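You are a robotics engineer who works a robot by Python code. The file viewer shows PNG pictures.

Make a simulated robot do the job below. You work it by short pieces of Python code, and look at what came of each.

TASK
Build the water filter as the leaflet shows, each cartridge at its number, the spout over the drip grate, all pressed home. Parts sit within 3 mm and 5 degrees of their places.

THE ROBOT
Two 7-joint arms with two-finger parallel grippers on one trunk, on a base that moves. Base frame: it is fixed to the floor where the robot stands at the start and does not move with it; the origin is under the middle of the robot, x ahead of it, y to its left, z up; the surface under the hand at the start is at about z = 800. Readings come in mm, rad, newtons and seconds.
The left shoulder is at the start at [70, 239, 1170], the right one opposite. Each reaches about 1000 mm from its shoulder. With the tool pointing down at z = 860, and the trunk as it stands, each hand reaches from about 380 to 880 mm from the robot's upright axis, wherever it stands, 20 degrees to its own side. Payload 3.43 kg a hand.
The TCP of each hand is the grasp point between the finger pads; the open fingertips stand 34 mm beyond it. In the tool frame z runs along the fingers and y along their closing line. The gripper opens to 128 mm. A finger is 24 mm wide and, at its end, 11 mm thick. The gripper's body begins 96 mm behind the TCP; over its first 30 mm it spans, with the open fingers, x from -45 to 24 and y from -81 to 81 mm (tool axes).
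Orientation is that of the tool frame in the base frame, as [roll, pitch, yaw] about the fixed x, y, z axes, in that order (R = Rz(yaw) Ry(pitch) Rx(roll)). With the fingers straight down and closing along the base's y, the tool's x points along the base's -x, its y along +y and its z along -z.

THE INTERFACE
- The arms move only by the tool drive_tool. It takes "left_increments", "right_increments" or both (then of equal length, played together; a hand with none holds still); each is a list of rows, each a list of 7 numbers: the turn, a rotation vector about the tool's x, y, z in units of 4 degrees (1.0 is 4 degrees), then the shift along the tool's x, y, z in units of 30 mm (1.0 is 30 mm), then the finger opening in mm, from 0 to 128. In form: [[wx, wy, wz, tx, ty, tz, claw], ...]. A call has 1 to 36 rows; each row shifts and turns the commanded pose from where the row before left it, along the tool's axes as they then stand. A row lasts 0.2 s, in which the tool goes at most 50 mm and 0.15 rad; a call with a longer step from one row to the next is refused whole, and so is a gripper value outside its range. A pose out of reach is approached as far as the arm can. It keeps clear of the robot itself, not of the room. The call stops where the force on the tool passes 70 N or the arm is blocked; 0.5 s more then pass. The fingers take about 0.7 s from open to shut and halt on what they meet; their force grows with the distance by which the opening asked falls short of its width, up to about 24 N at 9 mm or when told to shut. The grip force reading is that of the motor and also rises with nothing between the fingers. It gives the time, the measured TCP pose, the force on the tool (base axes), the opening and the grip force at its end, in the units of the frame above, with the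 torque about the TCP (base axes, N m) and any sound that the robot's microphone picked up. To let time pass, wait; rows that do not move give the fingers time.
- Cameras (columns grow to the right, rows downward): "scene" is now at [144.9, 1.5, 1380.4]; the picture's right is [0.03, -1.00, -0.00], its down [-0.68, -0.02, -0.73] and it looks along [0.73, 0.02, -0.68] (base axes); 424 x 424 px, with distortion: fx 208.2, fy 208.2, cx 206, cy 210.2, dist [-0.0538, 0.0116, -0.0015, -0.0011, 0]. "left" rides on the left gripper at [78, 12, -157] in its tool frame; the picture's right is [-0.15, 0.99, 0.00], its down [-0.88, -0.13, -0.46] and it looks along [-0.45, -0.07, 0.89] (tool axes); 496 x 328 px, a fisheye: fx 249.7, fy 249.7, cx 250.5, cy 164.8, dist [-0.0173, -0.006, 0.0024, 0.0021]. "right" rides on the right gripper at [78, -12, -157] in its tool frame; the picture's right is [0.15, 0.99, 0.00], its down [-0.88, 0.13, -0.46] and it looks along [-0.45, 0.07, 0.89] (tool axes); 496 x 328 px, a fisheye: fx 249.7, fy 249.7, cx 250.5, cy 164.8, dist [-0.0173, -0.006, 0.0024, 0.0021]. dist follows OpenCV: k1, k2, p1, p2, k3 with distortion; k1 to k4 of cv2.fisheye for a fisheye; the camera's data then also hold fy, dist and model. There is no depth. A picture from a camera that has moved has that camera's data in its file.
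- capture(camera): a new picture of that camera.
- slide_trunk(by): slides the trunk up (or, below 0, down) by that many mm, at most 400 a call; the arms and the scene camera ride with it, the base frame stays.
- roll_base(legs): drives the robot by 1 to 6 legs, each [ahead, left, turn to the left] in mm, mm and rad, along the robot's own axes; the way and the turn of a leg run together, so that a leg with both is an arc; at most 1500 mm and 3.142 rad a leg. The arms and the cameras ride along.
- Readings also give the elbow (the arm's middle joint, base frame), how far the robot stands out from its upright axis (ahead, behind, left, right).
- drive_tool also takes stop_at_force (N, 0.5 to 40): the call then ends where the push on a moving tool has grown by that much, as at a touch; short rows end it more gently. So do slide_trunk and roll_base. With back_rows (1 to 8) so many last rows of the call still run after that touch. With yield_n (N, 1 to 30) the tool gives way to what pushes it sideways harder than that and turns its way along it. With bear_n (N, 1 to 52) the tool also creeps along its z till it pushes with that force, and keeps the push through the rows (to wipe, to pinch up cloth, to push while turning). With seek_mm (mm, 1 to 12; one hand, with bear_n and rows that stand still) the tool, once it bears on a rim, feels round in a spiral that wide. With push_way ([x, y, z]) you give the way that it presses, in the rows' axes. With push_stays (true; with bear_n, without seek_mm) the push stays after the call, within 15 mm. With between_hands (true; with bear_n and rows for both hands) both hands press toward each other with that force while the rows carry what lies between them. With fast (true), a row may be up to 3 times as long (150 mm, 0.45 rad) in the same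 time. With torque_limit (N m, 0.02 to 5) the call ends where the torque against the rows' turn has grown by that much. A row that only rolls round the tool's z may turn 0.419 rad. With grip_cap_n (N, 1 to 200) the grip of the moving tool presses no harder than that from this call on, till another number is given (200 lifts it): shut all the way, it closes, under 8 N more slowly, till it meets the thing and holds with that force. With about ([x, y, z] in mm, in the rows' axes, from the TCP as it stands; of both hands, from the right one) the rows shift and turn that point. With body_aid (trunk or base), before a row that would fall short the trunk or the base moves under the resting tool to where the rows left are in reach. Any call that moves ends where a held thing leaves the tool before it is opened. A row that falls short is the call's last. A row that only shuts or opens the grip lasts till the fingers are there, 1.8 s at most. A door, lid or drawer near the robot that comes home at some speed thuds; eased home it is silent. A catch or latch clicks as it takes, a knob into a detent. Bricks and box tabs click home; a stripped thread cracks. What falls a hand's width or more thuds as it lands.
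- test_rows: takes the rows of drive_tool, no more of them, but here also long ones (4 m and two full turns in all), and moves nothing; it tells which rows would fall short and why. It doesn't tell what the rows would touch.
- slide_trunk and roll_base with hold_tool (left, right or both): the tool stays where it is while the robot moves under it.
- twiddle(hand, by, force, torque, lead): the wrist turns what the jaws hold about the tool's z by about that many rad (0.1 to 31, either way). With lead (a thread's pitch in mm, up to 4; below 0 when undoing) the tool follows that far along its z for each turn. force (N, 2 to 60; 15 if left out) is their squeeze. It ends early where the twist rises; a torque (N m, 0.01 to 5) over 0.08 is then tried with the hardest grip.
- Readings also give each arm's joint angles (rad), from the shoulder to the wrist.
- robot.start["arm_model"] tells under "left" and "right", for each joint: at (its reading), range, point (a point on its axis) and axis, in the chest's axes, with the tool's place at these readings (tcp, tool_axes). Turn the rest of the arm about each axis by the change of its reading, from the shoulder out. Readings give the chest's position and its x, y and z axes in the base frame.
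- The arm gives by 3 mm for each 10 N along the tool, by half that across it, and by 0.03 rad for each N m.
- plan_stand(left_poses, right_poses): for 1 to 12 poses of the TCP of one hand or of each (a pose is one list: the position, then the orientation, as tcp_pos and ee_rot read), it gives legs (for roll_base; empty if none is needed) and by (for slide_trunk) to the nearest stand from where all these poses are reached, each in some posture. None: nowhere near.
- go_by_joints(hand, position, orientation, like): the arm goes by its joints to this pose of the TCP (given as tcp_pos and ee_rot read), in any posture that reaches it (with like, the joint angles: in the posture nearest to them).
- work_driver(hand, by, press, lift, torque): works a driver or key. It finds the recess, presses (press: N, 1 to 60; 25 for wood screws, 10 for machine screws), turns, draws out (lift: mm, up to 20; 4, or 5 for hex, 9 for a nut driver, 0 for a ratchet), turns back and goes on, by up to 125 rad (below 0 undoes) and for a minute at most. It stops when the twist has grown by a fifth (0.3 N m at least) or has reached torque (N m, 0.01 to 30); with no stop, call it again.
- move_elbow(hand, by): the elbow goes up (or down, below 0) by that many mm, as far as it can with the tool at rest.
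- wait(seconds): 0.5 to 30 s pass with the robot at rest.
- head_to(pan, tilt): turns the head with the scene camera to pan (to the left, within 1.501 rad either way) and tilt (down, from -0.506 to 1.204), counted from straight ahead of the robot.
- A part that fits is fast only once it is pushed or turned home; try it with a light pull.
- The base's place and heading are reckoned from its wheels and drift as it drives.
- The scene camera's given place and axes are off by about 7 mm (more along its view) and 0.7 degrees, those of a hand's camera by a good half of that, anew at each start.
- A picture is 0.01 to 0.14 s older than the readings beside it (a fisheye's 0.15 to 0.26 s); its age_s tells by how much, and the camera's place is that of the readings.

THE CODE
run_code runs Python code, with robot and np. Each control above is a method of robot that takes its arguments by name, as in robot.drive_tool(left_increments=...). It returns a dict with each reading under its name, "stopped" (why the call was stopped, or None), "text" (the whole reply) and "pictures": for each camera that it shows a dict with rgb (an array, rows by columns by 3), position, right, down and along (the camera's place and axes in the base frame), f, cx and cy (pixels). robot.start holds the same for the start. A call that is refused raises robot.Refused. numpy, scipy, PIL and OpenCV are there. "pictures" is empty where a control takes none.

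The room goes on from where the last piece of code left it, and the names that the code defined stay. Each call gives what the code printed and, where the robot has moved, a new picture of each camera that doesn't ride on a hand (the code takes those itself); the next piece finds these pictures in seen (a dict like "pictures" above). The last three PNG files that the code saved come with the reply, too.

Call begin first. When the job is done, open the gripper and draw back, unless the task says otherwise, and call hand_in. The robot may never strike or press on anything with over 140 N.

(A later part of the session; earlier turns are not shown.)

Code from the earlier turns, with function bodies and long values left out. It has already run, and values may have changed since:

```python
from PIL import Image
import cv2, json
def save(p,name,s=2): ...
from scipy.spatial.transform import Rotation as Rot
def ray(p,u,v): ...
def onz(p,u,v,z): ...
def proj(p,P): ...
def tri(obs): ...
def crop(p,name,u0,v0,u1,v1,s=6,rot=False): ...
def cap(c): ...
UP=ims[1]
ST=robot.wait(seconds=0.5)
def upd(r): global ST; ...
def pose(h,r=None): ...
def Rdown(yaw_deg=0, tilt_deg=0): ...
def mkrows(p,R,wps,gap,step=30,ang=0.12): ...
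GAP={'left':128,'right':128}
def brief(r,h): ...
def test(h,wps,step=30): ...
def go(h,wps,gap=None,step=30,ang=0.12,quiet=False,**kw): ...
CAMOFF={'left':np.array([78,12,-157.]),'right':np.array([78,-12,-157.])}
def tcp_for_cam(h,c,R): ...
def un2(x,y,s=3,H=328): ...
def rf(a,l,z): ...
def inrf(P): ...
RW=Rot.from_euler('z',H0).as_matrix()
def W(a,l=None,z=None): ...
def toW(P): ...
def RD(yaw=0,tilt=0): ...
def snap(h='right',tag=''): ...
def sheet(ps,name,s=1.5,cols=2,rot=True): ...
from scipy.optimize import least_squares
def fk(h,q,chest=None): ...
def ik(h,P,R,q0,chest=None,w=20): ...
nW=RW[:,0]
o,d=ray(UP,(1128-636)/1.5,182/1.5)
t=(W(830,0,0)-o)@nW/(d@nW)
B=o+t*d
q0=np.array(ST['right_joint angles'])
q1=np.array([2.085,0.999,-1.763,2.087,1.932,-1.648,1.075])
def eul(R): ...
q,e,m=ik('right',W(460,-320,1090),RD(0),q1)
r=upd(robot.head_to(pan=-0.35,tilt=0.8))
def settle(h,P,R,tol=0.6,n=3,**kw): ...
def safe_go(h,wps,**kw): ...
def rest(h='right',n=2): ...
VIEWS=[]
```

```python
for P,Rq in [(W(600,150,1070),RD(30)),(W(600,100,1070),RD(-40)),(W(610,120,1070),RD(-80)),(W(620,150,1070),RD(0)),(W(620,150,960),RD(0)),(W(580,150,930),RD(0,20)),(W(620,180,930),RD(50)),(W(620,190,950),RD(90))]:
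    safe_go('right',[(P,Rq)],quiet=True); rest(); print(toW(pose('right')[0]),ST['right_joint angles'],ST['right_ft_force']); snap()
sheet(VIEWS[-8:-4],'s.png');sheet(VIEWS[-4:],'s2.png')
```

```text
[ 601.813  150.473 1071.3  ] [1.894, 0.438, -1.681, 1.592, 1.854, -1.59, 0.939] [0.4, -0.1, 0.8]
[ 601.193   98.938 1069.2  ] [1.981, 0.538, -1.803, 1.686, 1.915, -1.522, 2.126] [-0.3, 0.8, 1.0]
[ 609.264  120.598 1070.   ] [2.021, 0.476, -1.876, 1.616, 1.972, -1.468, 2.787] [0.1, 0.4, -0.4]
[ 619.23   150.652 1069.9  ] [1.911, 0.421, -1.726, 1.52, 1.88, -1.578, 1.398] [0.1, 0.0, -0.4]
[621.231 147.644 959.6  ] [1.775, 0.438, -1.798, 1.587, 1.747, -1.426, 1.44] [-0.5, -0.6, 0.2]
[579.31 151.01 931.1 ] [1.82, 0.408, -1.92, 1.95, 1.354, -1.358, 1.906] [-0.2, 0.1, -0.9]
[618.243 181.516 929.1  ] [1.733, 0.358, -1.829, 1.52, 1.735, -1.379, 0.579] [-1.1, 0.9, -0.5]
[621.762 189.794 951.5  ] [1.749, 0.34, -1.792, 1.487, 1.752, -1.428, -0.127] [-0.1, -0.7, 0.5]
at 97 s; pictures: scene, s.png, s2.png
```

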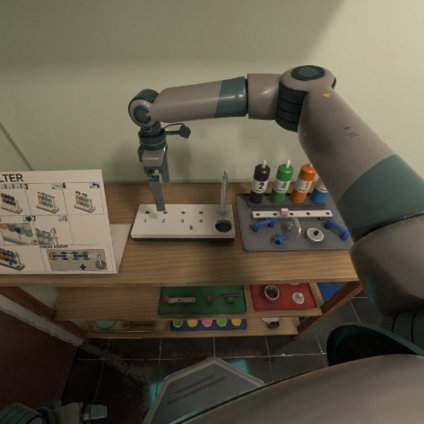

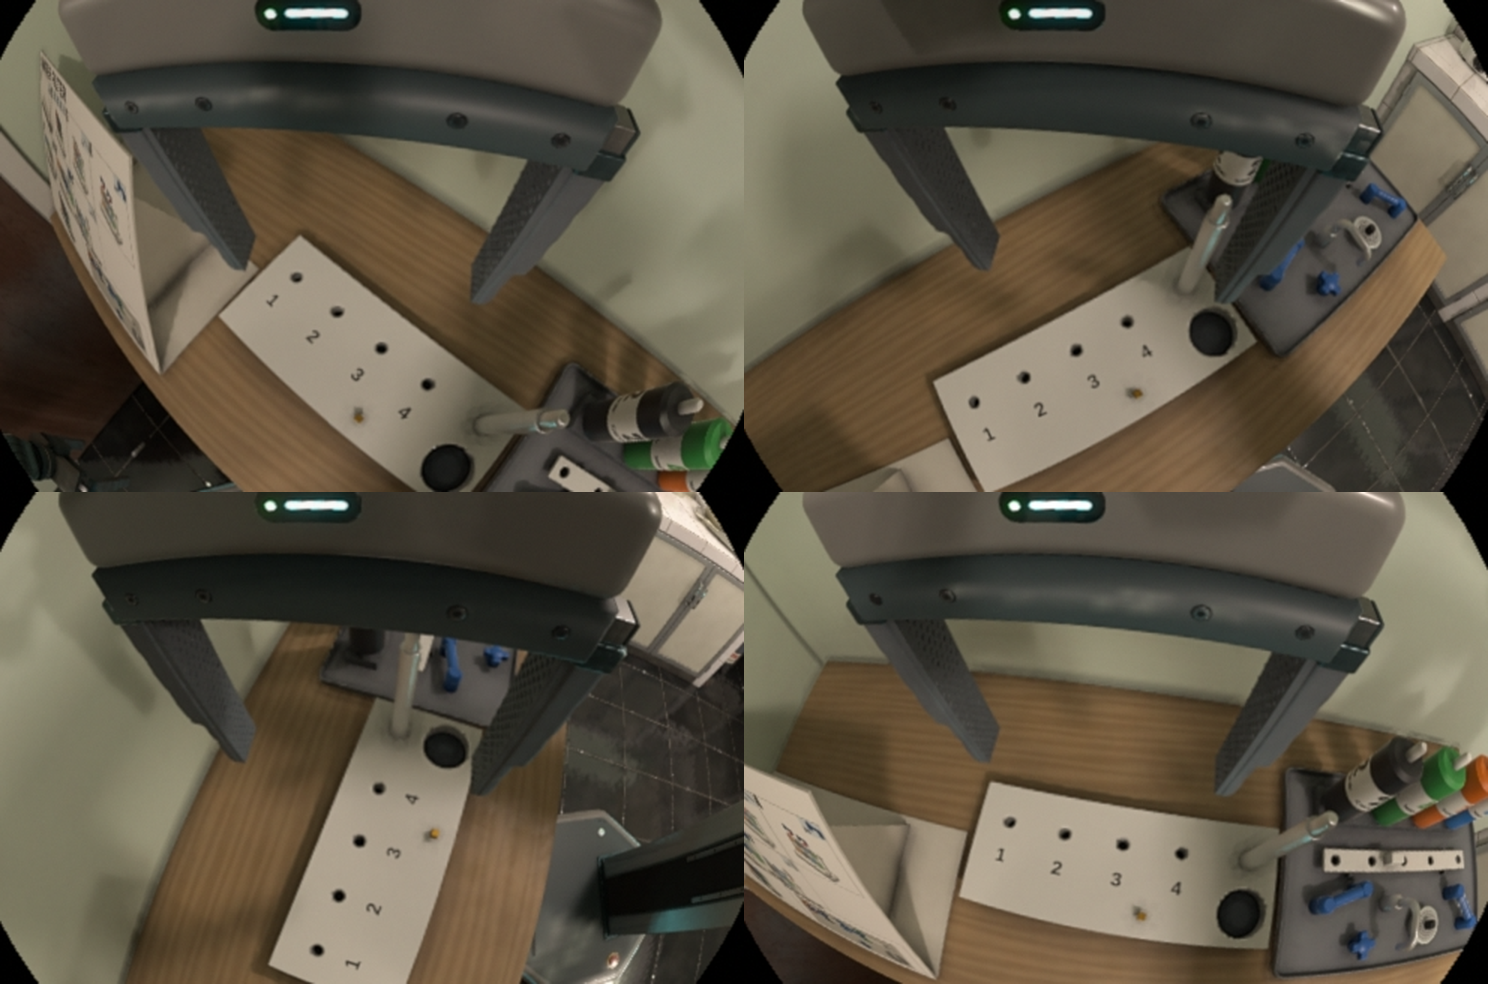

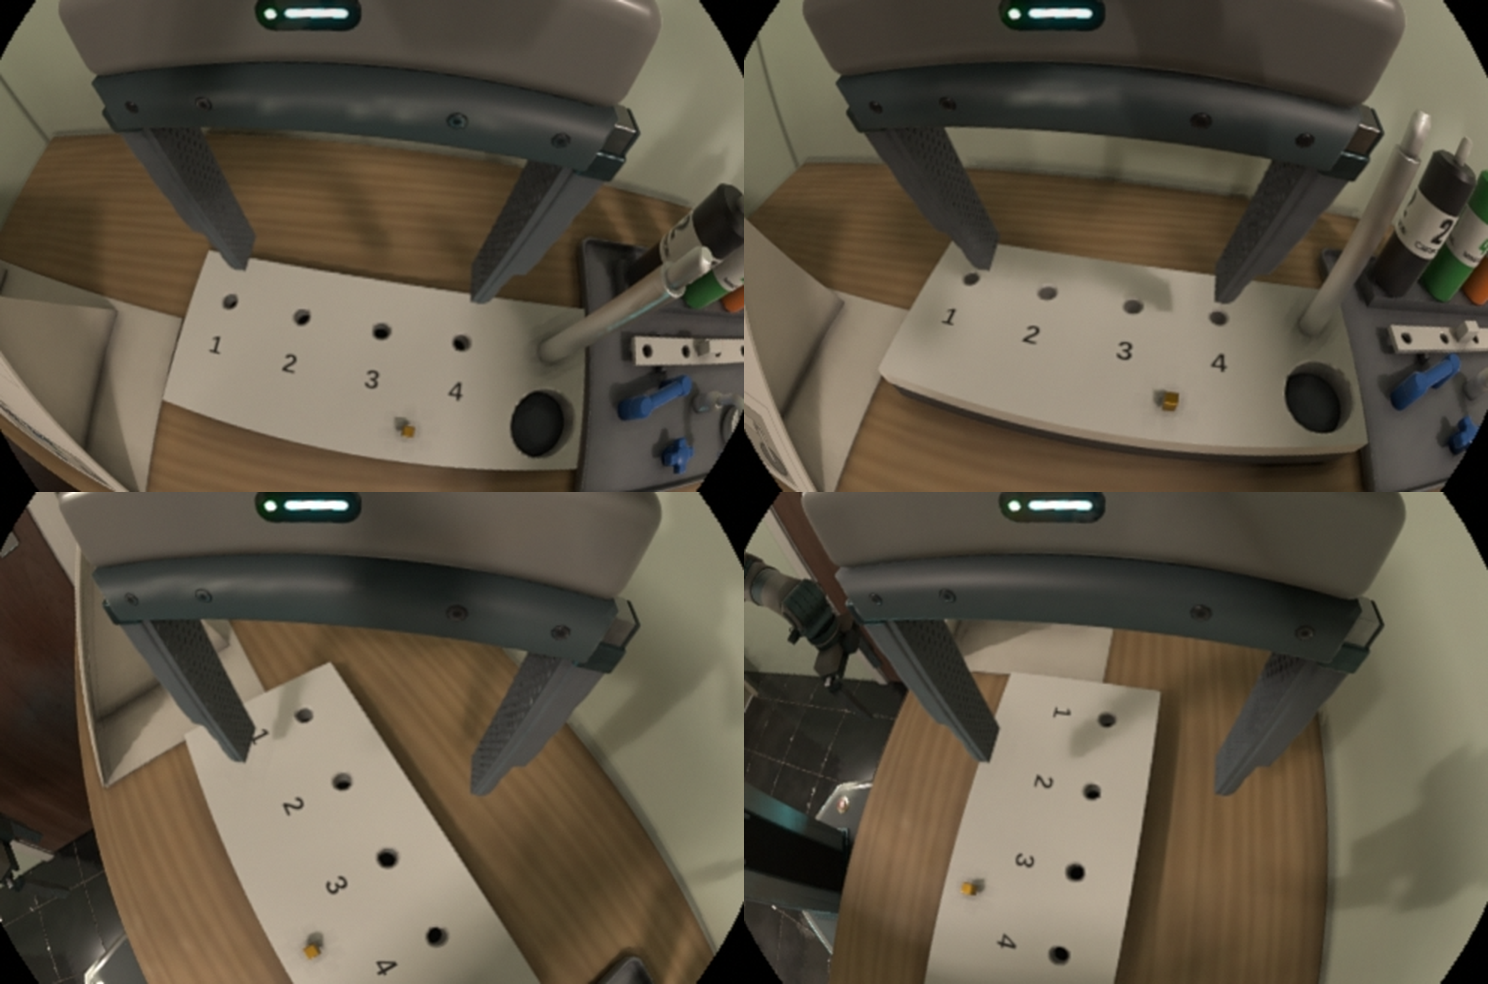

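```python
def unr(x,y,s=1.5,H=328,x0=0,y0=0): return (495.5-(x-x0)/s,H-0.5-(y-y0)/s)
# nominal mount from given data
Ms=[(v['R'].T@(v['position']-v['tcp']),v['R'].T@np.array([v['right'],v['down'],v['along']]).T) for v in VIEWS]
print(np.array([m[0] for m in Ms]))
MOUNT={'right':[np.mean([m[0] for m in Ms],0),Rot.from_matrix([m[1] for m in Ms]).mean().as_matrix()]}
CORR={'right':np.zeros(6),'left':np.zeros(6)}
def cal(v,c=None):
    h=v['hand']; c=CORR[h] if c is None else c
    t,M=MOUNT[h]; q=dict(v); A=v['R']@M@Rot.from_rotvec(c[3:6]).as_matrix()
    q['position']=v['tcp']+v['R']@(t+c[:3]); q['right'],q['down'],q['along']=A.T
    if len(c)>6: q['f']=v['f']*(1+c[6]); q['fy']=v['fy']*(1+c[6])
    return q
man={0:[(251,313),(304,324),(362,334),(420,344),(242,344),(296,357),(354,369),(415,379)],
     2:[(390,746-492),(381,797-492),(371,853-492),(361,911-492),(357,741-492),(347,791-492),(336,846-492),(324,904-492)],
     6:[(317,950-492),(339,896-492),(359,841-492),(379,788-492),(352,963-492),(374,909-492),(394,853-492),(412,799-492)],
     8:[(230,301),(302,317),(381,331),(461,343),(216,345),(290,363),(372,379),(456,391)]}
PT=np.array([tri([(cal(VIEWS[i]),*unr(*man[i][k])) for i in man])[0] for k in range(8)]); print(toW(PT))
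def rect(q,C,half=(20,20),res=0.25,gray=True):
    # top-down patch round base-frame point C on its horizontal plane; rows=-ahead, cols=-left
    a=np.arange(half[0],-half[0]-1e-6,-res); l=np.arange(half[1],-half[1]-1e-6,-res)
    A,L=np.meshgrid(a,l,indexing='ij'); P=C+A[...,None]*RW[:,0]+L[...,None]*RW[:,1]
    uv=proj(q,P).astype(np.float32)
    im=cv2.remap(q['rgb'].astype(np.float32),uv[...,0],uv[...,1],cv2.INTER_CUBIC,borderValue=0)
    return (im.mean(2) if gray else np.clip(im,0,255)),A,L
def blob(q,C,rad,hole):
    C=C.copy()
    for it in range(4):
        g,A,L=rect(q,C,(rad+4,rad+4)); rr=np.hypot(A,L); ring=(rr>rad)&(rr<rad+3)
        co=np.linalg.lstsq(np.c_[np.ones(ring.sum()),A[ring],L[ring]],g[ring],rcond=None)[0]; bg=co[0]+co[1]*A+co[2]*L
        sd=np.std(g[ring]-bg[ring])/co[0]
        d=1-g/np.maximum(bg,1)
        w=np.clip((d-0.08)/0.12,0,1) if hole else np.clip(d-0.05,0,1)
        w=w*(rr<rad)
        if w.sum()<5: return None
        C=C+RW[:,0]*(w*A).sum()/w.sum()+RW[:,1]*(w*L).sum()/w.sum()
    return proj(q,C),sd,np.sqrt(w.sum()/16/np.pi)
OBS=[]
for i,v in enumerate(VIEWS):
    q=cal(v)
    for k in range(8):
        uv=proj(q,PT[k])
        if not(12<uv[0]<484 and 12<uv[1]<215): continue
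        b=blob(q,PT[k],12 if k<4 else 13,k<4)
        if b and b[1]<0.04: OBS.append((i,k,b[0],b[2]))
print(len(OBS),[round(o[3],1) for o in OBS if o[1]<4])
def ba(OBS,PT,nc=6):
    def f(x):
        c=x[:nc];P=x[nc:].reshape(-1,3); qs={i:cal(VIEWS[i],c) for i in set(o[0] for o in OBS)}
        return np.r_[np.concatenate([proj(qs[o[0]],P[o[1]])-o[2] for o in OBS]),c[:3]/4*0.3,c[3:6]/0.007*0.3]
    s=least_squares(f,np.r_[np.zeros(nc),PT.ravel()],loss='soft_l1',f_scale=0.5,x_scale='jac')
    return s.x[:nc],s.x[nc:].reshape(-1,3),s.fun[:-6].reshape(-1,2)
c,P,res=ba(OBS,PT); print(c,toW(P),res.std())
for i in range(len(VIEWS)): print(i,np.mean([r for r,o in zip(res,OBS) if o[0]==i],0),np.std([r for r,o in zip(res,OBS) if o[0]==i],0))
```

```text
[[  75.466  -12.549 -155.693]
 [  75.505  -12.523 -157.595]
 [  79.558  -12.698 -155.886]
 [  80.443  -10.907 -156.195]
 [  76.969  -13.513 -156.778]
 [  77.489  -10.006 -154.852]
 [  78.363  -10.855 -157.307]
 [  75.396  -12.815 -157.092]
 [  74.757  -10.562 -157.558]
 [  77.169  -11.05  -156.259]
 [  77.142  -14.126 -155.901]
 [  78.477  -11.515 -156.137]]
[[611.234 248.877 864.693]
 [609.16  191.119 866.129]
 [608.122 133.68  865.615]
 [606.703  75.887 863.572]
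 [576.254 249.143 867.474]
 [574.563 192.183 867.908]
 [573.049 135.187 867.644]
 [571.487  76.974 865.213]]
88 [np.float64(7.1), np.float64(7.0), np.float64(7.1), np.float64(7.1), np.float64(6.9), np.float64(7.2), np.float64(6.9), np.float64(7.4), np.float64(7.2), np.float64(7.1), np.float64(7.3), np.float64(7.3), np.float64(7.2), np.float64(7.2), np.float64(7.3), np.float64(7.6), np.float64(7.1), np.float64(7.2), np.float64(7.0), np.float64(7.4), np.float64(6.9), np.float64(7.1), np.float64(7.2), np.float64(7.4), np.float64(7.2), np.float64(7.1), np.float64(7.3), np.float64(7.4), np.float64(6.9), np.float64(7.0), np.float64(7.2), np.float64(7.3), np.float64(6.7), np.float64(6.7), np.float64(6.9), np.float64(7.0), np.float64(6.4), np.float64(6.7), np.float64(6.9), np.float64(7.0), np.float64(6.7), np.float64(6.9), np.float64(7.2)]
[ 3.713 -5.461 -8.122  0.002  0.007 -0.007] [[611.63  257.661 842.367]
 [610.115 194.226 846.246]
 [608.999 132.022 846.217]
 [608.09   69.479 846.087]
 [572.981 257.719 847.057]
 [572.287 195.303 847.645]
 [571.353 132.446 848.02 ]
 [570.291  70.089 848.359]] 0.39656723051549825
0 [-0.263  0.552] [0.092 0.065]
1 [0.218 0.727] [0.141 0.109]
2 [ 0.379 -0.171] [0.074 0.153]
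3 [0.288 0.23 ] [0.191 0.152]
4 [-0.083 -0.477] [0.095 0.088]
5 [-0.204 -0.104] [0.115 0.047]
6 [-0.33  -0.616] [0.094 0.195]
7 [-0.117 -0.078] [0.113 0.12 ]
8 [0.738 0.533] [0.211 0.158]
9 [ 0.118 -0.042] [0.136 0.074]
10 [-0.283 -0.065] [0.142 0.112]
11 [-0.272 -0.429] [0.042 0.169]
at 97 s; pictures: none, as the robot has not moved
```

```python
for v in VIEWS:
    A=np.array([v['right'],v['down'],v['along']]).T
    print((v['position']-v['tcp']-v['R']@CAMOFF['right'])@RW, Rot.from_matrix(A@(v['R']@MOUNT['right'][1]).T).as_rotvec()@RW*1000)
calT=cal
def calC(v,c=None):
    h=v['hand']; c=CORR[h] if c is None else c
    q=dict(v); A=np.array([v['right'],v['down'],v['along']]).T@Rot.from_rotvec(c[3:6]).as_matrix()
    q['position']=v['position']+v['R']@c[:3]; q['right'],q['down'],q['along']=A.T
    if len(c)>6: q['f']=v['f']*(1+c[6]); q['fy']=v['fy']*(1+c[6])
    return q
for cal in [calT,calC]:
  for nc in [6,7]:
    c,P,res=ba(OBS,PT,nc); print(c,'\n',toW(P),res.std())
    print(np.array([np.mean([r for r,o in zip(res,OBS) if o[0]==i],0) for i in range(12)]).T)
print(VIEWS[0]['R'],ST['right_ee_rot'],type(ST['right_ee_rot']))
```

```text
[ 2.534 -0.549 -1.309] [-1.061 -1.937 -0.431]
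[2.133 1.393 0.604] [-2.485 -0.745  0.323]
[ 0.69  -1.556 -1.121] [-3.033  0.374 -1.267]
[ 0.734 -2.577 -0.795] [1.78  1.435 0.905]
[ 1.657 -0.782 -0.211] [-1.863  1.187  0.158]
[ 1.672  1.192 -2.153] [ 0.252  0.27  -0.173]
[1.07  0.547 0.304] [-0.968  0.498 -1.171]
[ 2.607 -0.803  0.091] [ 0.063 -2.184  1.333]
[3.234 1.45  0.578] [ 2.27   0.385 -0.337]
[ 1.041  0.944 -0.413] [ 0.201 -0.898  0.508]
[ 2.183 -0.704 -1.097] [ 1.079 -0.526  0.339]
[-0.485 -0.478 -0.863] [-2.362  1.688 -0.079]
[ 3.713 -5.461 -8.122  0.002  0.007 -0.007] 
 [[611.63  257.661 842.367]
 [610.115 194.226 846.246]
 [608.999 132.022 846.217]
 [608.09   69.479 846.087]
 [572.981 257.719 847.057]
 [572.287 195.303 847.645]
 [571.353 132.446 848.02 ]
 [570.291  70.089 848.359]] 0.39656723051549825
[[-0.263  0.218  0.379  0.288 -0.083 -0.204 -0.33  -0.117  0.738  0.118
  -0.283 -0.272]
 [ 0.552  0.727 -0.171  0.23  -0.477 -0.104 -0.616 -0.078  0.533 -0.042
  -0.065 -0.429]]
[ 3.177 -5.155 -5.167 -0.002  0.006 -0.007 -0.014] 
 [[611.733 258.253 842.783]
 [610.177 194.402 846.584]
 [609.014 131.935 846.996]
 [608.052  69.179 846.67 ]
 [572.856 258.29  847.349]
 [572.193 195.471 848.009]
 [571.256 132.424 848.415]
 [570.152  69.778 848.528]] 0.3862947244585357
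[[-0.281  0.224  0.443  0.162 -0.045 -0.291 -0.27  -0.078  0.753  0.153
  -0.31  -0.292]
 [ 0.498  0.599 -0.243  0.327 -0.515 -0.058 -0.588 -0.052  0.526 -0.009
  -0.09  -0.458]]
[  4.118 -10.198   5.142  -0.006   0.018  -0.007] 
 [[612.328 253.767 840.802]
 [611.684 192.257 840.234]
 [610.717 131.102 841.011]
 [610.122  70.093 840.992]
 [574.844 254.523 841.725]
 [574.511 193.17  841.526]
 [573.91  131.48  841.846]
 [572.972  70.568 842.185]] 0.5280514590547859
[[ 0.273  0.172 -0.294  0.12   0.014 -0.501  0.378  0.041 -0.349  0.117
   1.642 -0.465]
 [-0.053 -0.11   0.847 -0.442 -0.007  0.868  0.101 -1.212 -0.188  0.063
   0.223  0.025]]
[  4.17  -10.231   4.891  -0.006   0.018  -0.007   0.001] 
 [[612.326 253.718 840.778]
 [611.679 192.241 840.219]
 [610.713 131.108 840.963]
 [610.115  70.117 840.952]
 [574.859 254.478 841.715]
 [574.52  193.159 841.504]
 [573.914 131.484 841.82 ]
 [572.977  70.593 842.171]] 0.5285864274649437
[[ 0.275  0.173 -0.298  0.129  0.011 -0.497  0.37   0.037 -0.35   0.116
   1.647 -0.462]
 [-0.053 -0.102  0.853 -0.454 -0.006  0.86   0.097 -1.218 -0.19   0.061
   0.225  0.027]]
[[-0.967 -0.256 -0.   ]
 [-0.256  0.967 -0.003]
 [ 0.001 -0.003 -1.   ]] [-3.141, -0.002, -1.314] <class 'list'>
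at 97 s; pictures: none, as the robot has not moved
```

```python
WB=0.35
def calB(v,c=None):
    h=v['hand']; c=CORR[h] if c is None else c
    t,M=MOUNT[h]; q=dict(v)
    A1=v['R']@M; A2=np.array([v['right'],v['down'],v['along']]).T
    A=Rot.from_rotvec(WB*Rot.from_matrix(A2@A1.T).as_rotvec()).as_matrix()@A1@Rot.from_rotvec(c[3:6]).as_matrix()
    q['position']=(1-WB)*(v['tcp']+v['R']@t)+WB*v['position']+v['R']@c[:3]; q['right'],q['down'],q['along']=A.T
    return q
cal=calB
MOUNT['right'][0]=CAMOFF['right'].copy()
for WB in [0,0.2,0.35,0.5,0.65,1]:
    c,P,res=ba(OBS,PT,6); print(WB,c,toW(P)[[0,3,4,7]].round(1).tolist(),res.std())
for i in range(3):
    r=upd(robot.wait(seconds=0.5)); p=cap('right'); print(r['right_tcp_pos'],r['right_ee_rot'],p['position'],p['along'])
FV=[snap()]
for g in [64,0]:
    GAP['right']=g; rest(n=6); print(ST['right_finger_gap']); FV.append(snap())
GAP['right']=128; rest(n=6)
S=Image.new('RGB',(1440,3*420))
for i,v in enumerate(FV): S.paste(Image.fromarray(v['rgb']).crop((130,110,370,180)).resize((1440,420),Image.BICUBIC),(0,420*i))
S.save('f.png')
```

```text
0 [ 2.947 -5.39  -7.575  0.002  0.007 -0.007] [[611.6, 257.7, 842.4], [608.1, 69.5, 846.1], [573.0, 257.7, 847.1], [570.3, 70.1, 848.4]] 0.3965323050691182
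0.2 [ 3.284 -6.056 -4.702  0.     0.008 -0.007] [[611.9, 256.8, 842.0], [608.4, 69.6, 845.1], [573.4, 257.0, 845.9], [570.8, 70.3, 847.0]] 0.3078326712816473
0.35 [ 3.547 -6.583 -2.752 -0.001  0.009 -0.006] [[612.0, 256.2, 841.7], [608.7, 69.7, 844.3], [573.7, 256.5, 845.1], [571.1, 70.3, 846.0]] 0.2745572461678845
0.5 [ 3.762 -7.24  -0.909 -0.002  0.011 -0.006] [[612.1, 255.6, 841.4], [608.9, 69.8, 843.6], [574.0, 256.1, 844.3], [571.5, 70.4, 845.1]] 0.2821664017912395
0.65 [ 3.914 -8.065  0.897 -0.004  0.013 -0.006] [[612.2, 255.0, 841.3], [609.3, 69.9, 842.8], [574.3, 255.6, 843.6], [571.9, 70.5, 844.2]] 0.3292552935944004
1 [  4.116 -10.194   5.19   -0.006   0.018  -0.007] [[612.4, 253.8, 840.8], [610.1, 70.1, 841.0], [574.9, 254.5, 841.7], [572.9, 70.6, 842.2]] 0.5284730680802242
[542.5, 213.2, 951.4] [-3.141, -0.004, -1.314] [ 573.4  140.5 1107.7] [-0.179  0.414 -0.892]
[542.6, 213.2, 951.4] [-3.141, -0.002, -1.314] [ 573.4  140.4 1107.7] [-0.179  0.414 -0.892]
[542.6, 213.2, 951.5] [-3.141, -0.002, -1.314] [ 573.5  140.4 1107.8] [-0.178  0.415 -0.892]
64.1
0.0
at 104 s; pictures: scene, f.png
```

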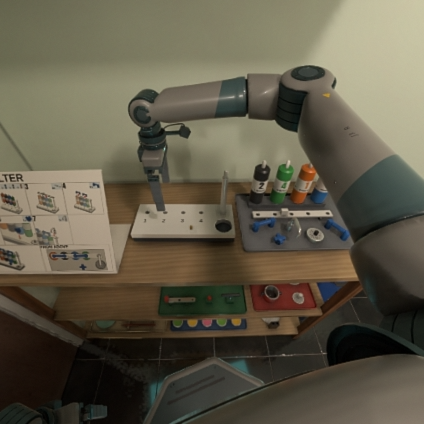

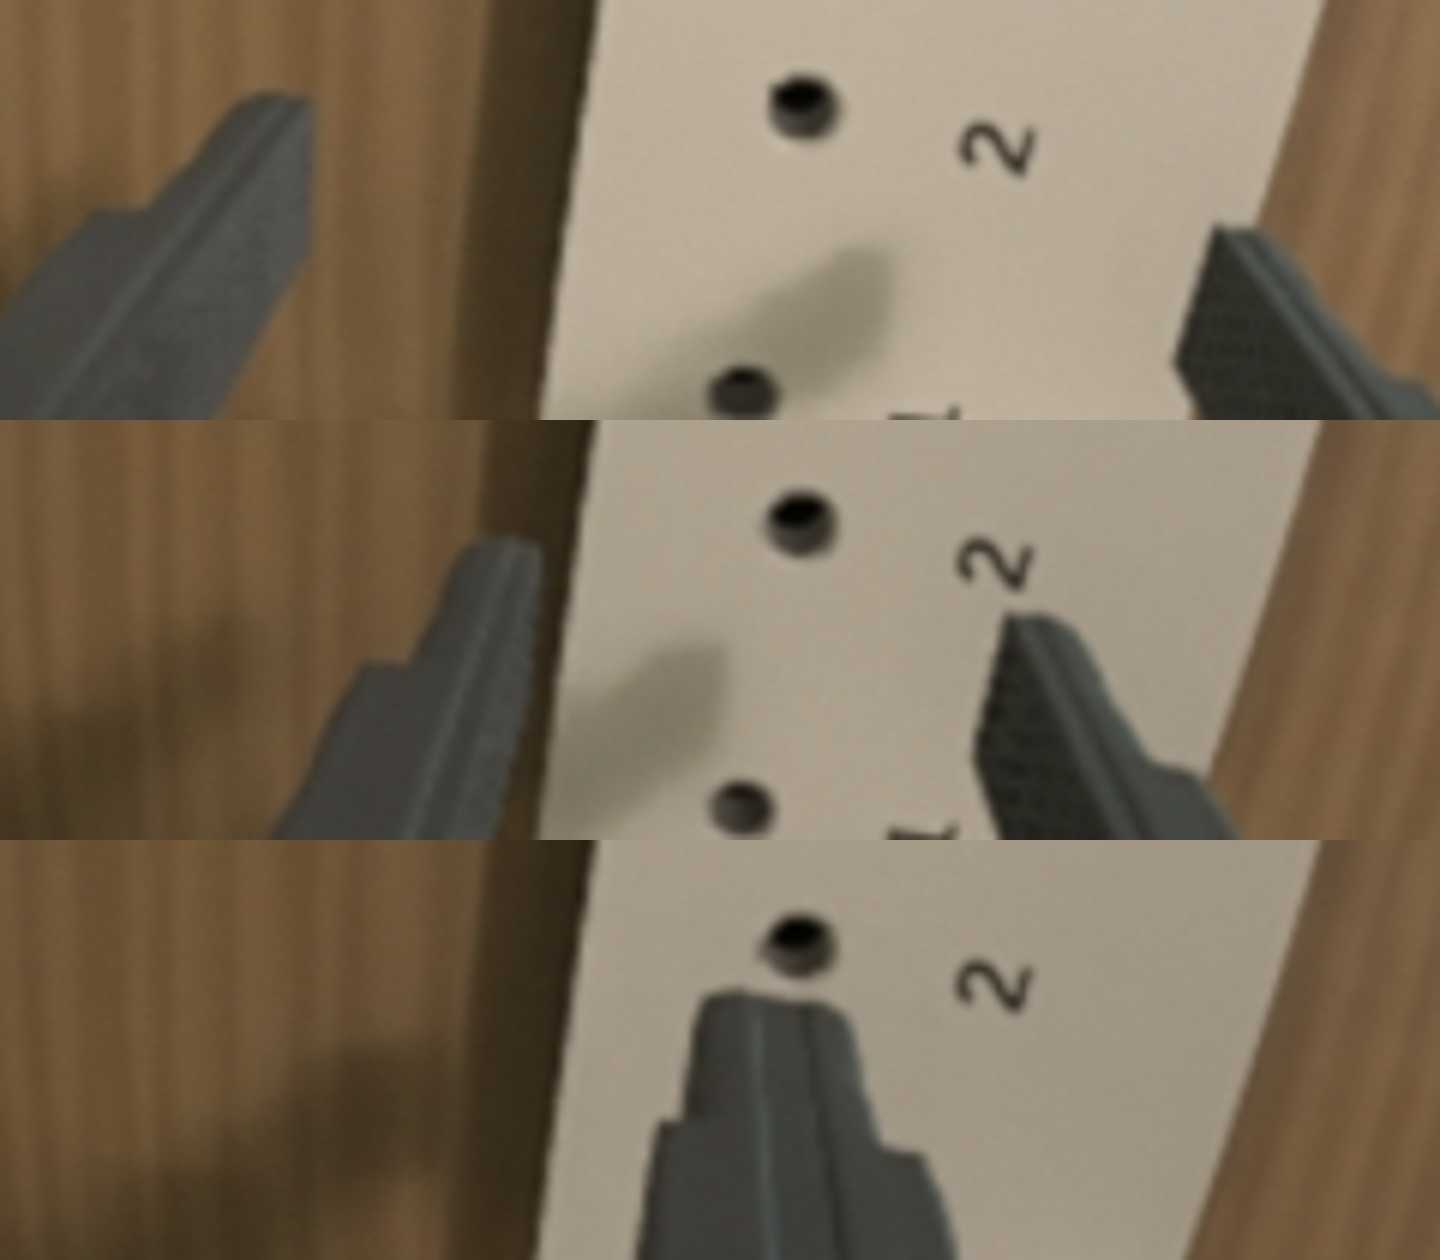

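```python
FO=[(1,-63.85,313,100),(-1,-63.85,311,247),(1,63.85,1216,226),(-1,63.85,1175,361),(1,-32.05,541,123),(1,32.05,1007,192),(-1,32.05,974,338),(1,0,780,157)]
FO=[(s,y,np.array([130+a/6-0.5,110+b/6-0.5])) for s,y,a,b in FO]
def toolcam(h,c=None):
    c=CORR[h] if c is None else c
    t,M=MOUNT[h]; q={k:VIEWS[0][k] for k in ['f','fy','cx','cy','dist','model']}
    q['position']=t+c[:3]; q['right'],q['down'],q['along']=(M@Rot.from_rotvec(c[3:6]).as_matrix()).T
    return q
WB=0.42
def ba2(OBS,PT,wf=1.0):
    ids=sorted(set(o[0] for o in OBS))
    def f(x):
        c=x[:6];w=x[6];P=x[7:].reshape(-1,3); qs={i:cal(VIEWS[i],c) for i in ids}; tc=toolcam('right',c)
        return np.r_[np.concatenate([proj(qs[o[0]],P[o[1]])-o[2] for o in OBS])*0.5,np.concatenate([proj(tc,[s*w,y,34])-uv for s,y,uv in FO])*wf,c[:3]/4*0.3,c[3:6]/0.007*0.3]
    s=least_squares(f,np.r_[np.zeros(6),12,PT.ravel()],loss='soft_l1',f_scale=0.4,x_scale='jac')
    return s.x[:6],s.x[6],s.x[7:].reshape(-1,3),s.fun[:2*len(OBS)].reshape(-1,2)*2,s.fun[2*len(OBS):-6].reshape(-1,2)/max(wf,1e-9)
for wf in [0.001,1]:
    c,w,P,res,rf_=ba2(OBS,PT,wf); print(c,w,'\n',toW(P),res.std(),'\n',rf_.T)
```

```text
[ 3.577 -6.718 -1.381 -0.001  0.009 -0.004] 11.529746485744143 
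 [[612.298 255.793 841.263]
 [610.889 193.252 843.315]
 [609.625 131.538 843.741]
 [608.611  69.788 843.669]
 [574.105 256.216 844.587]
 [573.406 194.397 844.655]
 [572.398 132.142 845.022]
 [571.161  70.5   845.31 ]] 0.2741466748593793 
 [[ 0.5   -0.353 -1.617 -1.887  0.12  -1.304 -1.787 -1.019]
 [-0.374  0.266  0.327  0.903  0.573  0.261  0.039  0.334]]
[ 1.742 -7.297  0.367  0.002  0.01   0.002] 11.313972015996685 
 [[612.917 255.081 841.322]
 [611.223 192.841 843.649]
 [609.644 131.644 844.1  ]
 [608.323  70.313 843.806]
 [575.033 255.586 844.961]
 [574.048 194.168 845.019]
 [572.694 132.349 845.403]
 [571.041  71.124 845.688]] 0.3366198636454965 
 [[ 0.369 -0.363 -0.208 -0.302  0.439 -0.163 -0.488 -0.255]
 [-0.162  0.339 -0.082  0.355  0.616 -0.008 -0.361  0.216]]
at 104 s; pictures: none, as the robot has not moved
```

```python
c,w,P,res,rf_=ba2(OBS,PT,0.5); CORR['right']=c; PT=P; print(c,toW(P))
go('right',[(W(580,160,900),RD(90))],gap=0,quiet=True); rest(n=4); brief(ST,'right')
r=go('right',[(W(580,160,870),RD(90))],step=1.5,stop_at_force=3); print(toW(pose('right')[0]))
r=rest(n=3); brief(r,'right')
go('right',[(W(580,160,960),RD(90))],quiet=True)
go('right',[(W(580,140,1080),RD(45))],gap=128,quiet=True)
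n0=len(VIEWS)
for P,Rq in [(W(590,0,1080),RD(0)),(W(600,-150,1080),RD(0,5)),(W(600,-330,1080),RD(0,5)),(W(660,-330,1090),RD(90)),(W(660,-200,1090),RD(90)),(W(660,-200,1090),RD(-60))]:
    safe_go('right',[(P,Rq)],quiet=True); rest(); print(len(VIEWS),toW(pose('right')[0]),ST['right_joint angles'],ST['right_ft_force']); snap()
sheet(VIEWS[-6:-2],'s.png');sheet(VIEWS[-2:],'s2.png')
```

```text
[ 2.542 -7.133 -0.391  0.001  0.009  0.   ] [[612.767 255.373 841.291]
 [611.13  192.991 843.499]
 [609.619 131.577 843.93 ]
 [608.365  70.067 843.725]
 [574.748 255.872 844.815]
 [573.821 194.279 844.849]
 [572.546 132.27  845.225]
 [570.997  70.868 845.506]]
right t 105.8 pos [509.1 173.5 898.8] rot [ 3.137  0.003 -1.314] F [0.3, 0.5, 0.9] M [-0.03, 0.01, -0.05] gap 0.1 gf 19.0 elb [566.5, -154.8, 1209.4] stop None
    ["right joints allow a turn about the tool's z of: [2.967, -2.967]"]
right t 109.7 pos [510.8 173.  879.9] rot [-3.138  0.    -1.312] F [-0.1, -0.1, -0.3] M [0.03, 0.01, 0.01] gap 0.1 gf 19.2 elb [563.5, -153.9, 1196.8] stop stopped in row 17 (right hand): the force on the tool changed by as much as was asked; the commanded pose now lies on the row's line, as far along as the tool got
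    ["right joints allow a turn about the tool's z of: [2.967, -2.967]", "stopped in row 17 (right hand): the force on the tool changed by as much as was asked; the commanded pose now lies on the row's line, as far along as the tool got"]
[580.789 158.997 879.9  ]
right t 110.4 pos [510.8 173.  879.9] rot [-3.138  0.    -1.312] F [0.7, -0.1, -0.4] M [0.03, -0.02, 0.01] gap 0.1 gf 19.1 elb [563.5, -153.9, 1196.8] stop None
    ["right joints allow a turn about the tool's z of: [2.967, -2.967]"]
15 [ 591.86     0.477 1079.8  ] [2.079, 0.75, -1.873, 1.843, 1.936, -1.532, 1.353] [-0.3, 0.8, -0.1]
16 [ 596.902 -151.083 1081.8  ] [2.161, 1.101, -1.908, 1.991, 1.803, -1.607, 1.18] [1.7, -0.3, -0.6]
17 [ 606.504 -330.93  1079.7  ] [2.213, 1.424, -1.881, 1.861, 1.696, -1.796, 0.761] [-0.4, 1.4, 0.1]
18 [ 656.735 -329.036 1089.1  ] [2.173, 1.283, -1.913, 1.618, 1.742, -1.798, -0.915] [0.9, -0.3, -0.5]
19 [ 661.004 -199.879 1089.1  ] [2.11, 1.082, -1.89, 1.688, 1.829, -1.702, -0.658] [-0.1, 0.2, -0.6]
20 [ 660.134 -199.65  1090.   ] [2.257, 1.049, -2.108, 1.682, 1.902, -1.614, 1.929] [0.5, 0.1, 0.2]
at 134 s; pictures: scene, s.png, s2.png
```

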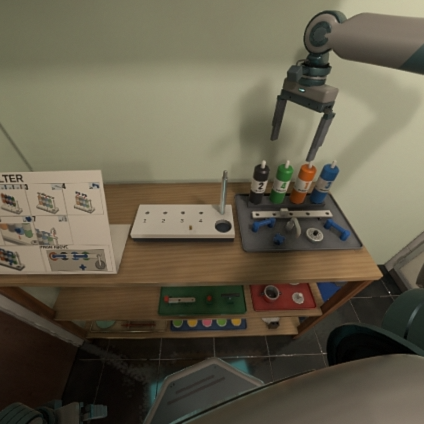

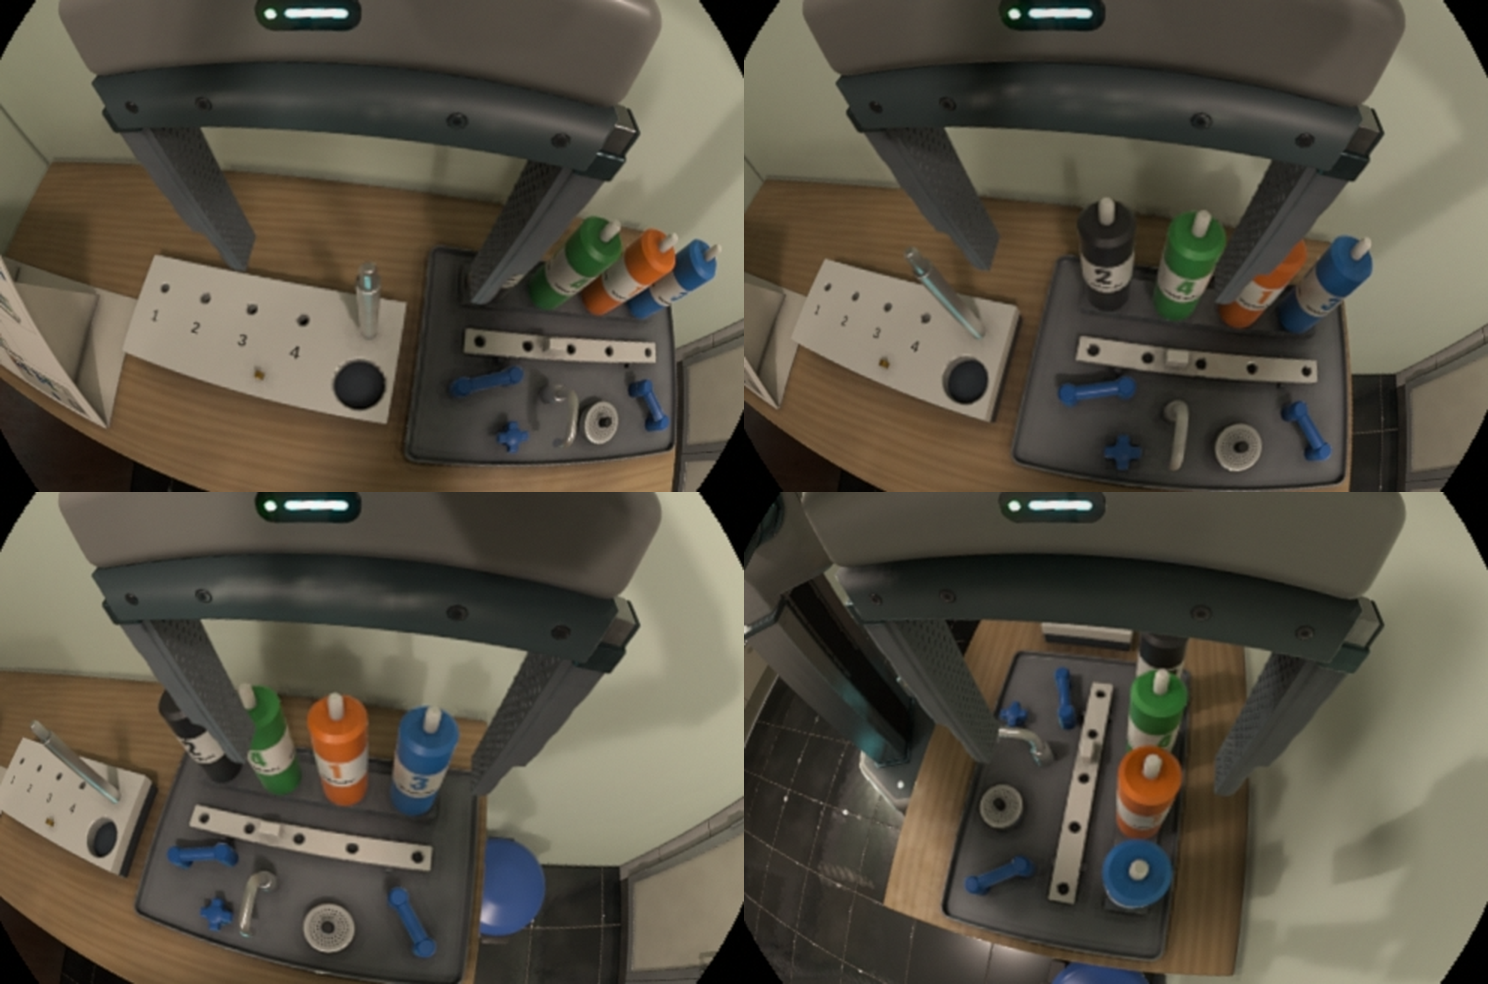

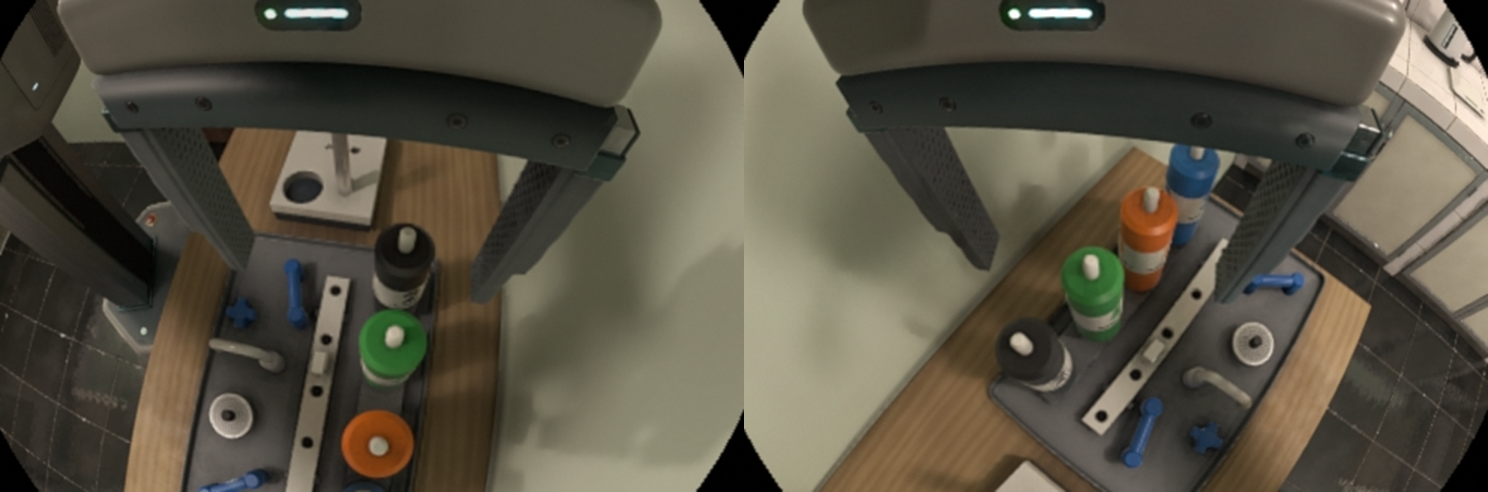

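```python
def T(*obs):
    X,e=tri([(cal(VIEWS[i]),*unr(x%744,y%492)) for i,x,y in obs]); return toW(X).round(1),np.abs(e).max().round(1)
tips={'black':T((16,1107,204),(19,408,233),(20,1019,341)),'green':T((16,1204,217),(17,246,689),(18,1162,676),(19,395,334),(20,1091,261)),
'orange':T((17,335,699),(18,1153,763),(19,379,446),(20,1152,193)),'blue':T((16,1366,243),(17,433,712),(18,1139,869))}
print(tips)
print('riser',T((15,369,268),(16,911,253),(0,562,299),(4,563,418),(5,1225,201)))
print('leafTR',T((0,55,267),(4,132,157)),T((7,811,789),(4,132,157)))
print('leafBR',T((0,179,470),(4,161,374),(7,936,977)))
print('tableRB',T((20,1135,148),(18,1235,976)))
for i,x,y in [(19,500,250),(19,497,450),(18,1247,700),(2,550,800)]: print('wall',toW(onz(cal(VIEWS[i]),*unr(x%744,y%492),800)))
print('barholes',T((16,1093,351),(17,204,818),(18,1101,694),(19,335,291),(20,1101,415)),T((16,1307,371),(17,417,857),(18,1063,888)))
def overlay(i,name,items,box=None,s=5,show=True):
    v=VIEWS[i] if isinstance(i,int) else i; q=cal(v)
    curves=[]
    for it in items:
        if it[0]=='c':
            _,a,l,z,r=it; th=np.linspace(0,2*np.pi,49); curves.append(W(np.c_[a+r*np.cos(th),l+r*np.sin(th),np.full(49,z)]))
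        elif it[0]=='p': curves.append(W(np.array(it[1],float)))
    uv=[proj(q,c) for c in curves]
    if box is None:
        al=np.vstack(uv); box=(int(al[:,0].min()-10),int(al[:,1].min()-10),int(al[:,0].max()+10),int(al[:,1].max()+10))
    im=np.array(Image.fromarray(v['rgb']).crop(box).resize(((box[2]-box[0])*s,(box[3]-box[1])*s),Image.BICUBIC))
    for c in uv:
        pp=((c-box[:2]+0.5)*s-0.5); cv2.polylines(im,[np.round(pp*16).astype(np.int32)],False,(255,0,255),1,cv2.LINE_AA,4)
    im=Image.fromarray(im).rotate(180)
    if name: im.save(name)
    return im
def hcat(ims,name,maxw=1800):
    x=y=0;rowh=0;pos=[];Wd=0
    for im in ims:
        if x+im.width>maxw and x>0: x=0;y+=rowh;rowh=0
        pos.append((x,y));x+=im.width+4;rowh=max(rowh,im.height+4);Wd=max(Wd,x)
    S=Image.new('RGB',(Wd,y+rowh))
    for im,p in zip(ims,pos): S.paste(im,p)
    S.save(name)
it=[]
for k,(p,e) in tips.items(): it+=[('c',p[0],p[1],p[2],5),('c',p[0],p[1],p[2]-30,24),('c',p[0],p[1],p[2]-170,24)]
hcat([overlay(i,None,it,s=4) for i in [16,17]],'o.png');hcat([overlay(i,None,it,s=4) for i in [18,19,20]],'o2.png')
```

```text
{'black': (array([ 689. , -139.4,  992.4]), np.float64(0.4)), 'green': (array([ 689. , -219.3,  991.5]), np.float64(0.7)), 'orange': (array([ 689. , -298.4,  991.4]), np.float64(0.5)), 'blue': (array([ 688.5, -377.5,  991.2]), np.float64(0.4))}
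riser (array([ 608.2,   -3.6, 1013.9]), np.float64(1.2))
leafTR (array([ 557.2,  315.2, 1065.4]), np.float64(0.2)) (array([ 558.1,  313.7, 1066.6]), np.float64(1.2))
leafBR (array([399.5, 332.6, 776.3]), np.float64(0.8))
tableRB (array([ 830.7, -479.2,  790.6]), np.float64(1.8))
wall [826.864 -38.988 800.   ]
wall [ 836.91  -305.168  800.   ]
wall [829.699 -96.408 800.   ]
wall [827.729 227.33  800.   ]
barholes (array([ 616.7, -133.8,  818.8]), np.float64(0.6)) (array([ 615.6, -392.2,  820.5]), np.float64(0.5))
at 134 s; pictures: o.png, o2.png
```

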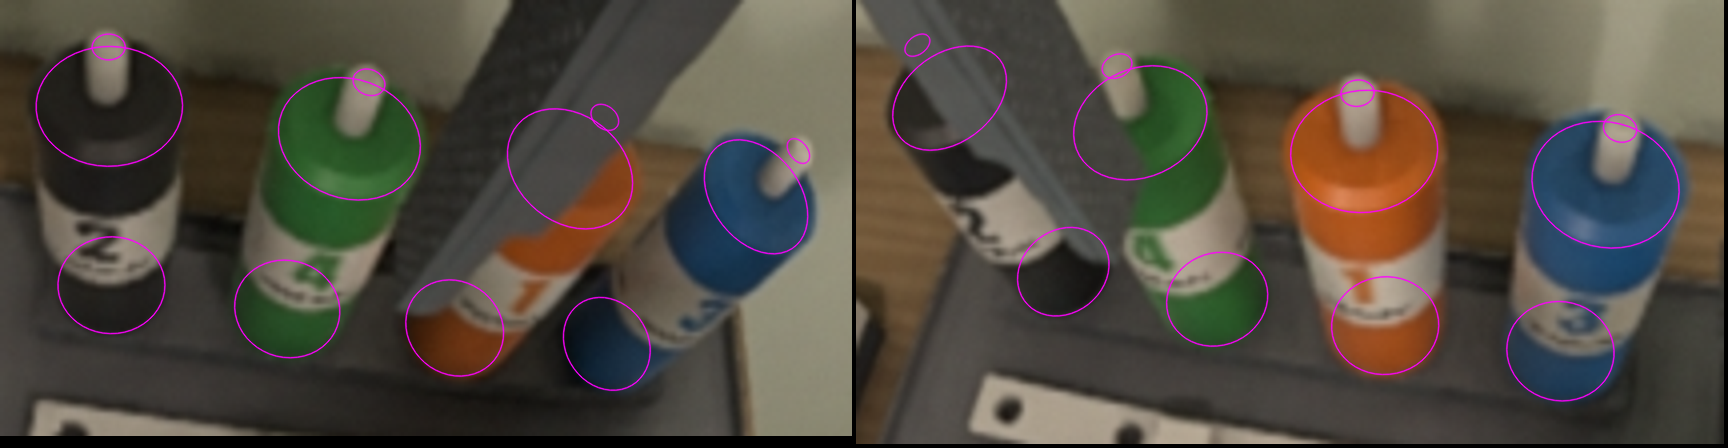

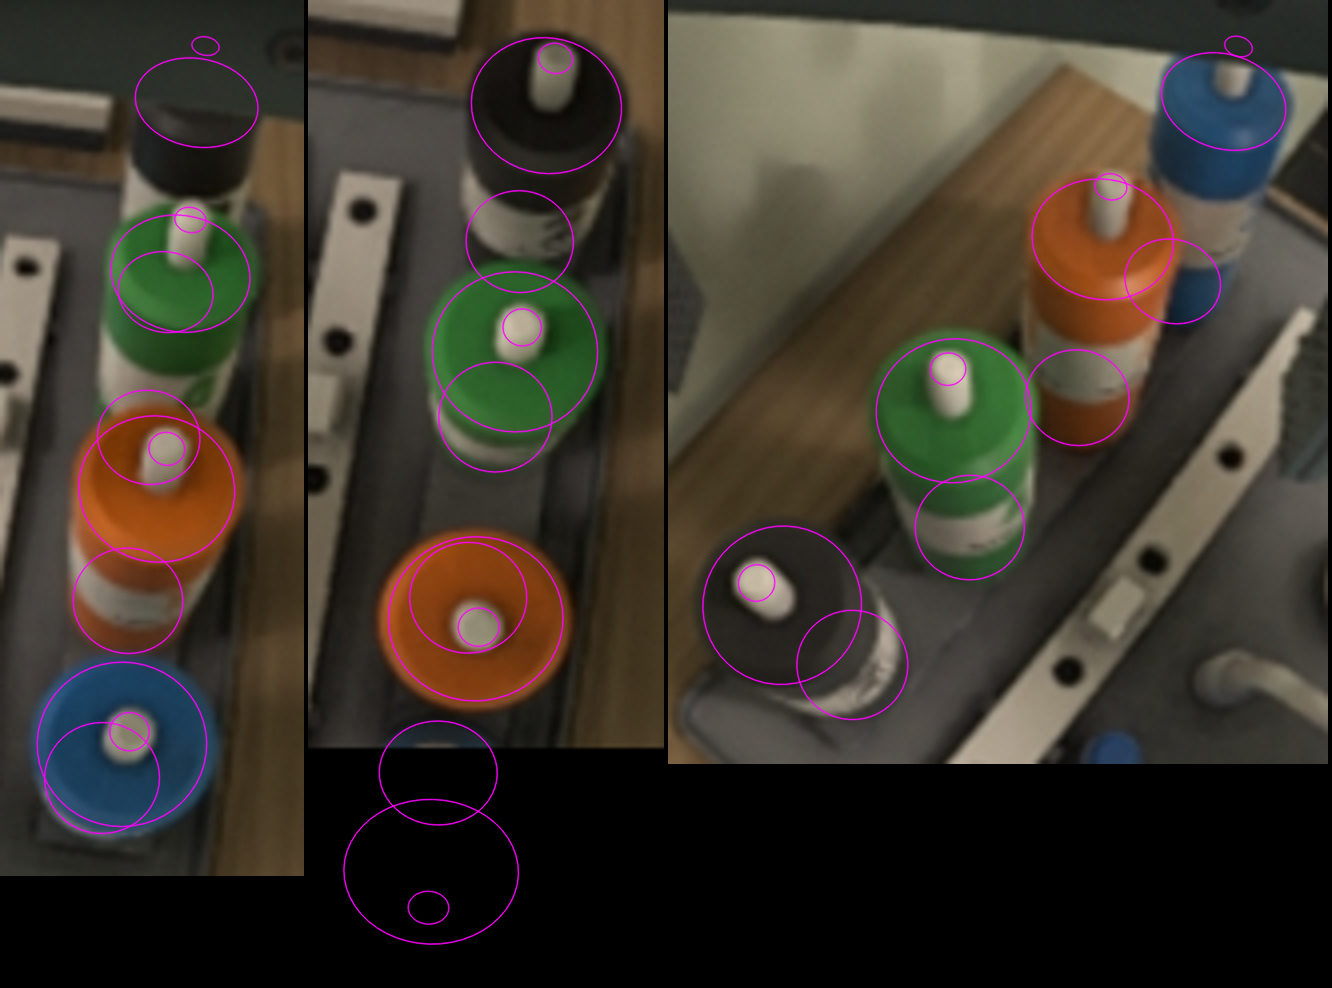

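```python
CART={'black':np.array([689,-139.4]),'green':np.array([689,-219.3]),'orange':np.array([689,-298.4]),'blue':np.array([688.5,-377.5])}
HOLE={1:np.array([612.6,255.5]),2:np.array([611.1,193.4]),3:np.array([609.7,131.7]),4:np.array([608.4,70.1])}
def est(v):
    # blended tool pose from reading and camera data
    t,M=MOUNT[v['hand']]; A1=v['R']@M; A2=np.array([v['right'],v['down'],v['along']]).T
    R=Rot.from_rotvec(WB*Rot.from_matrix(A2@A1.T).as_rotvec()).as_matrix()@v['R']
    return (1-WB)*v['tcp']+WB*(v['position']-(A2@M.T)@t),R
def cyl(a,l,z0,z1,r): return [('c',a,l,z0,r),('c',a,l,z1,r)]
def cartmodel(a,l,zb=821): return cyl(a,l,zb,zb+139,26)+cyl(a,l,zb+144,zb+170,6)
a,l=CART['orange']
safe_go('right',[(W(660,-260,1080),RD(20)),(W(a,l,1060),RD(90))],gap=90,quiet=True); rest()
go('right',[(W(a,l,1010),RD(90))],quiet=True,step=15); rest(); print(settle('right',W(a,l,1010),RD(90)))
v=snap(); print(toW(est(v)[0]))
overlay(v,'o.png',cartmodel(a,l),box=(170,90,350,240),s=6)
```

```text
[ 688.888 -299.54  1011.   ]
[ 689.517 -299.997 1010.632]
at 144 s; pictures: scene, o.png
```

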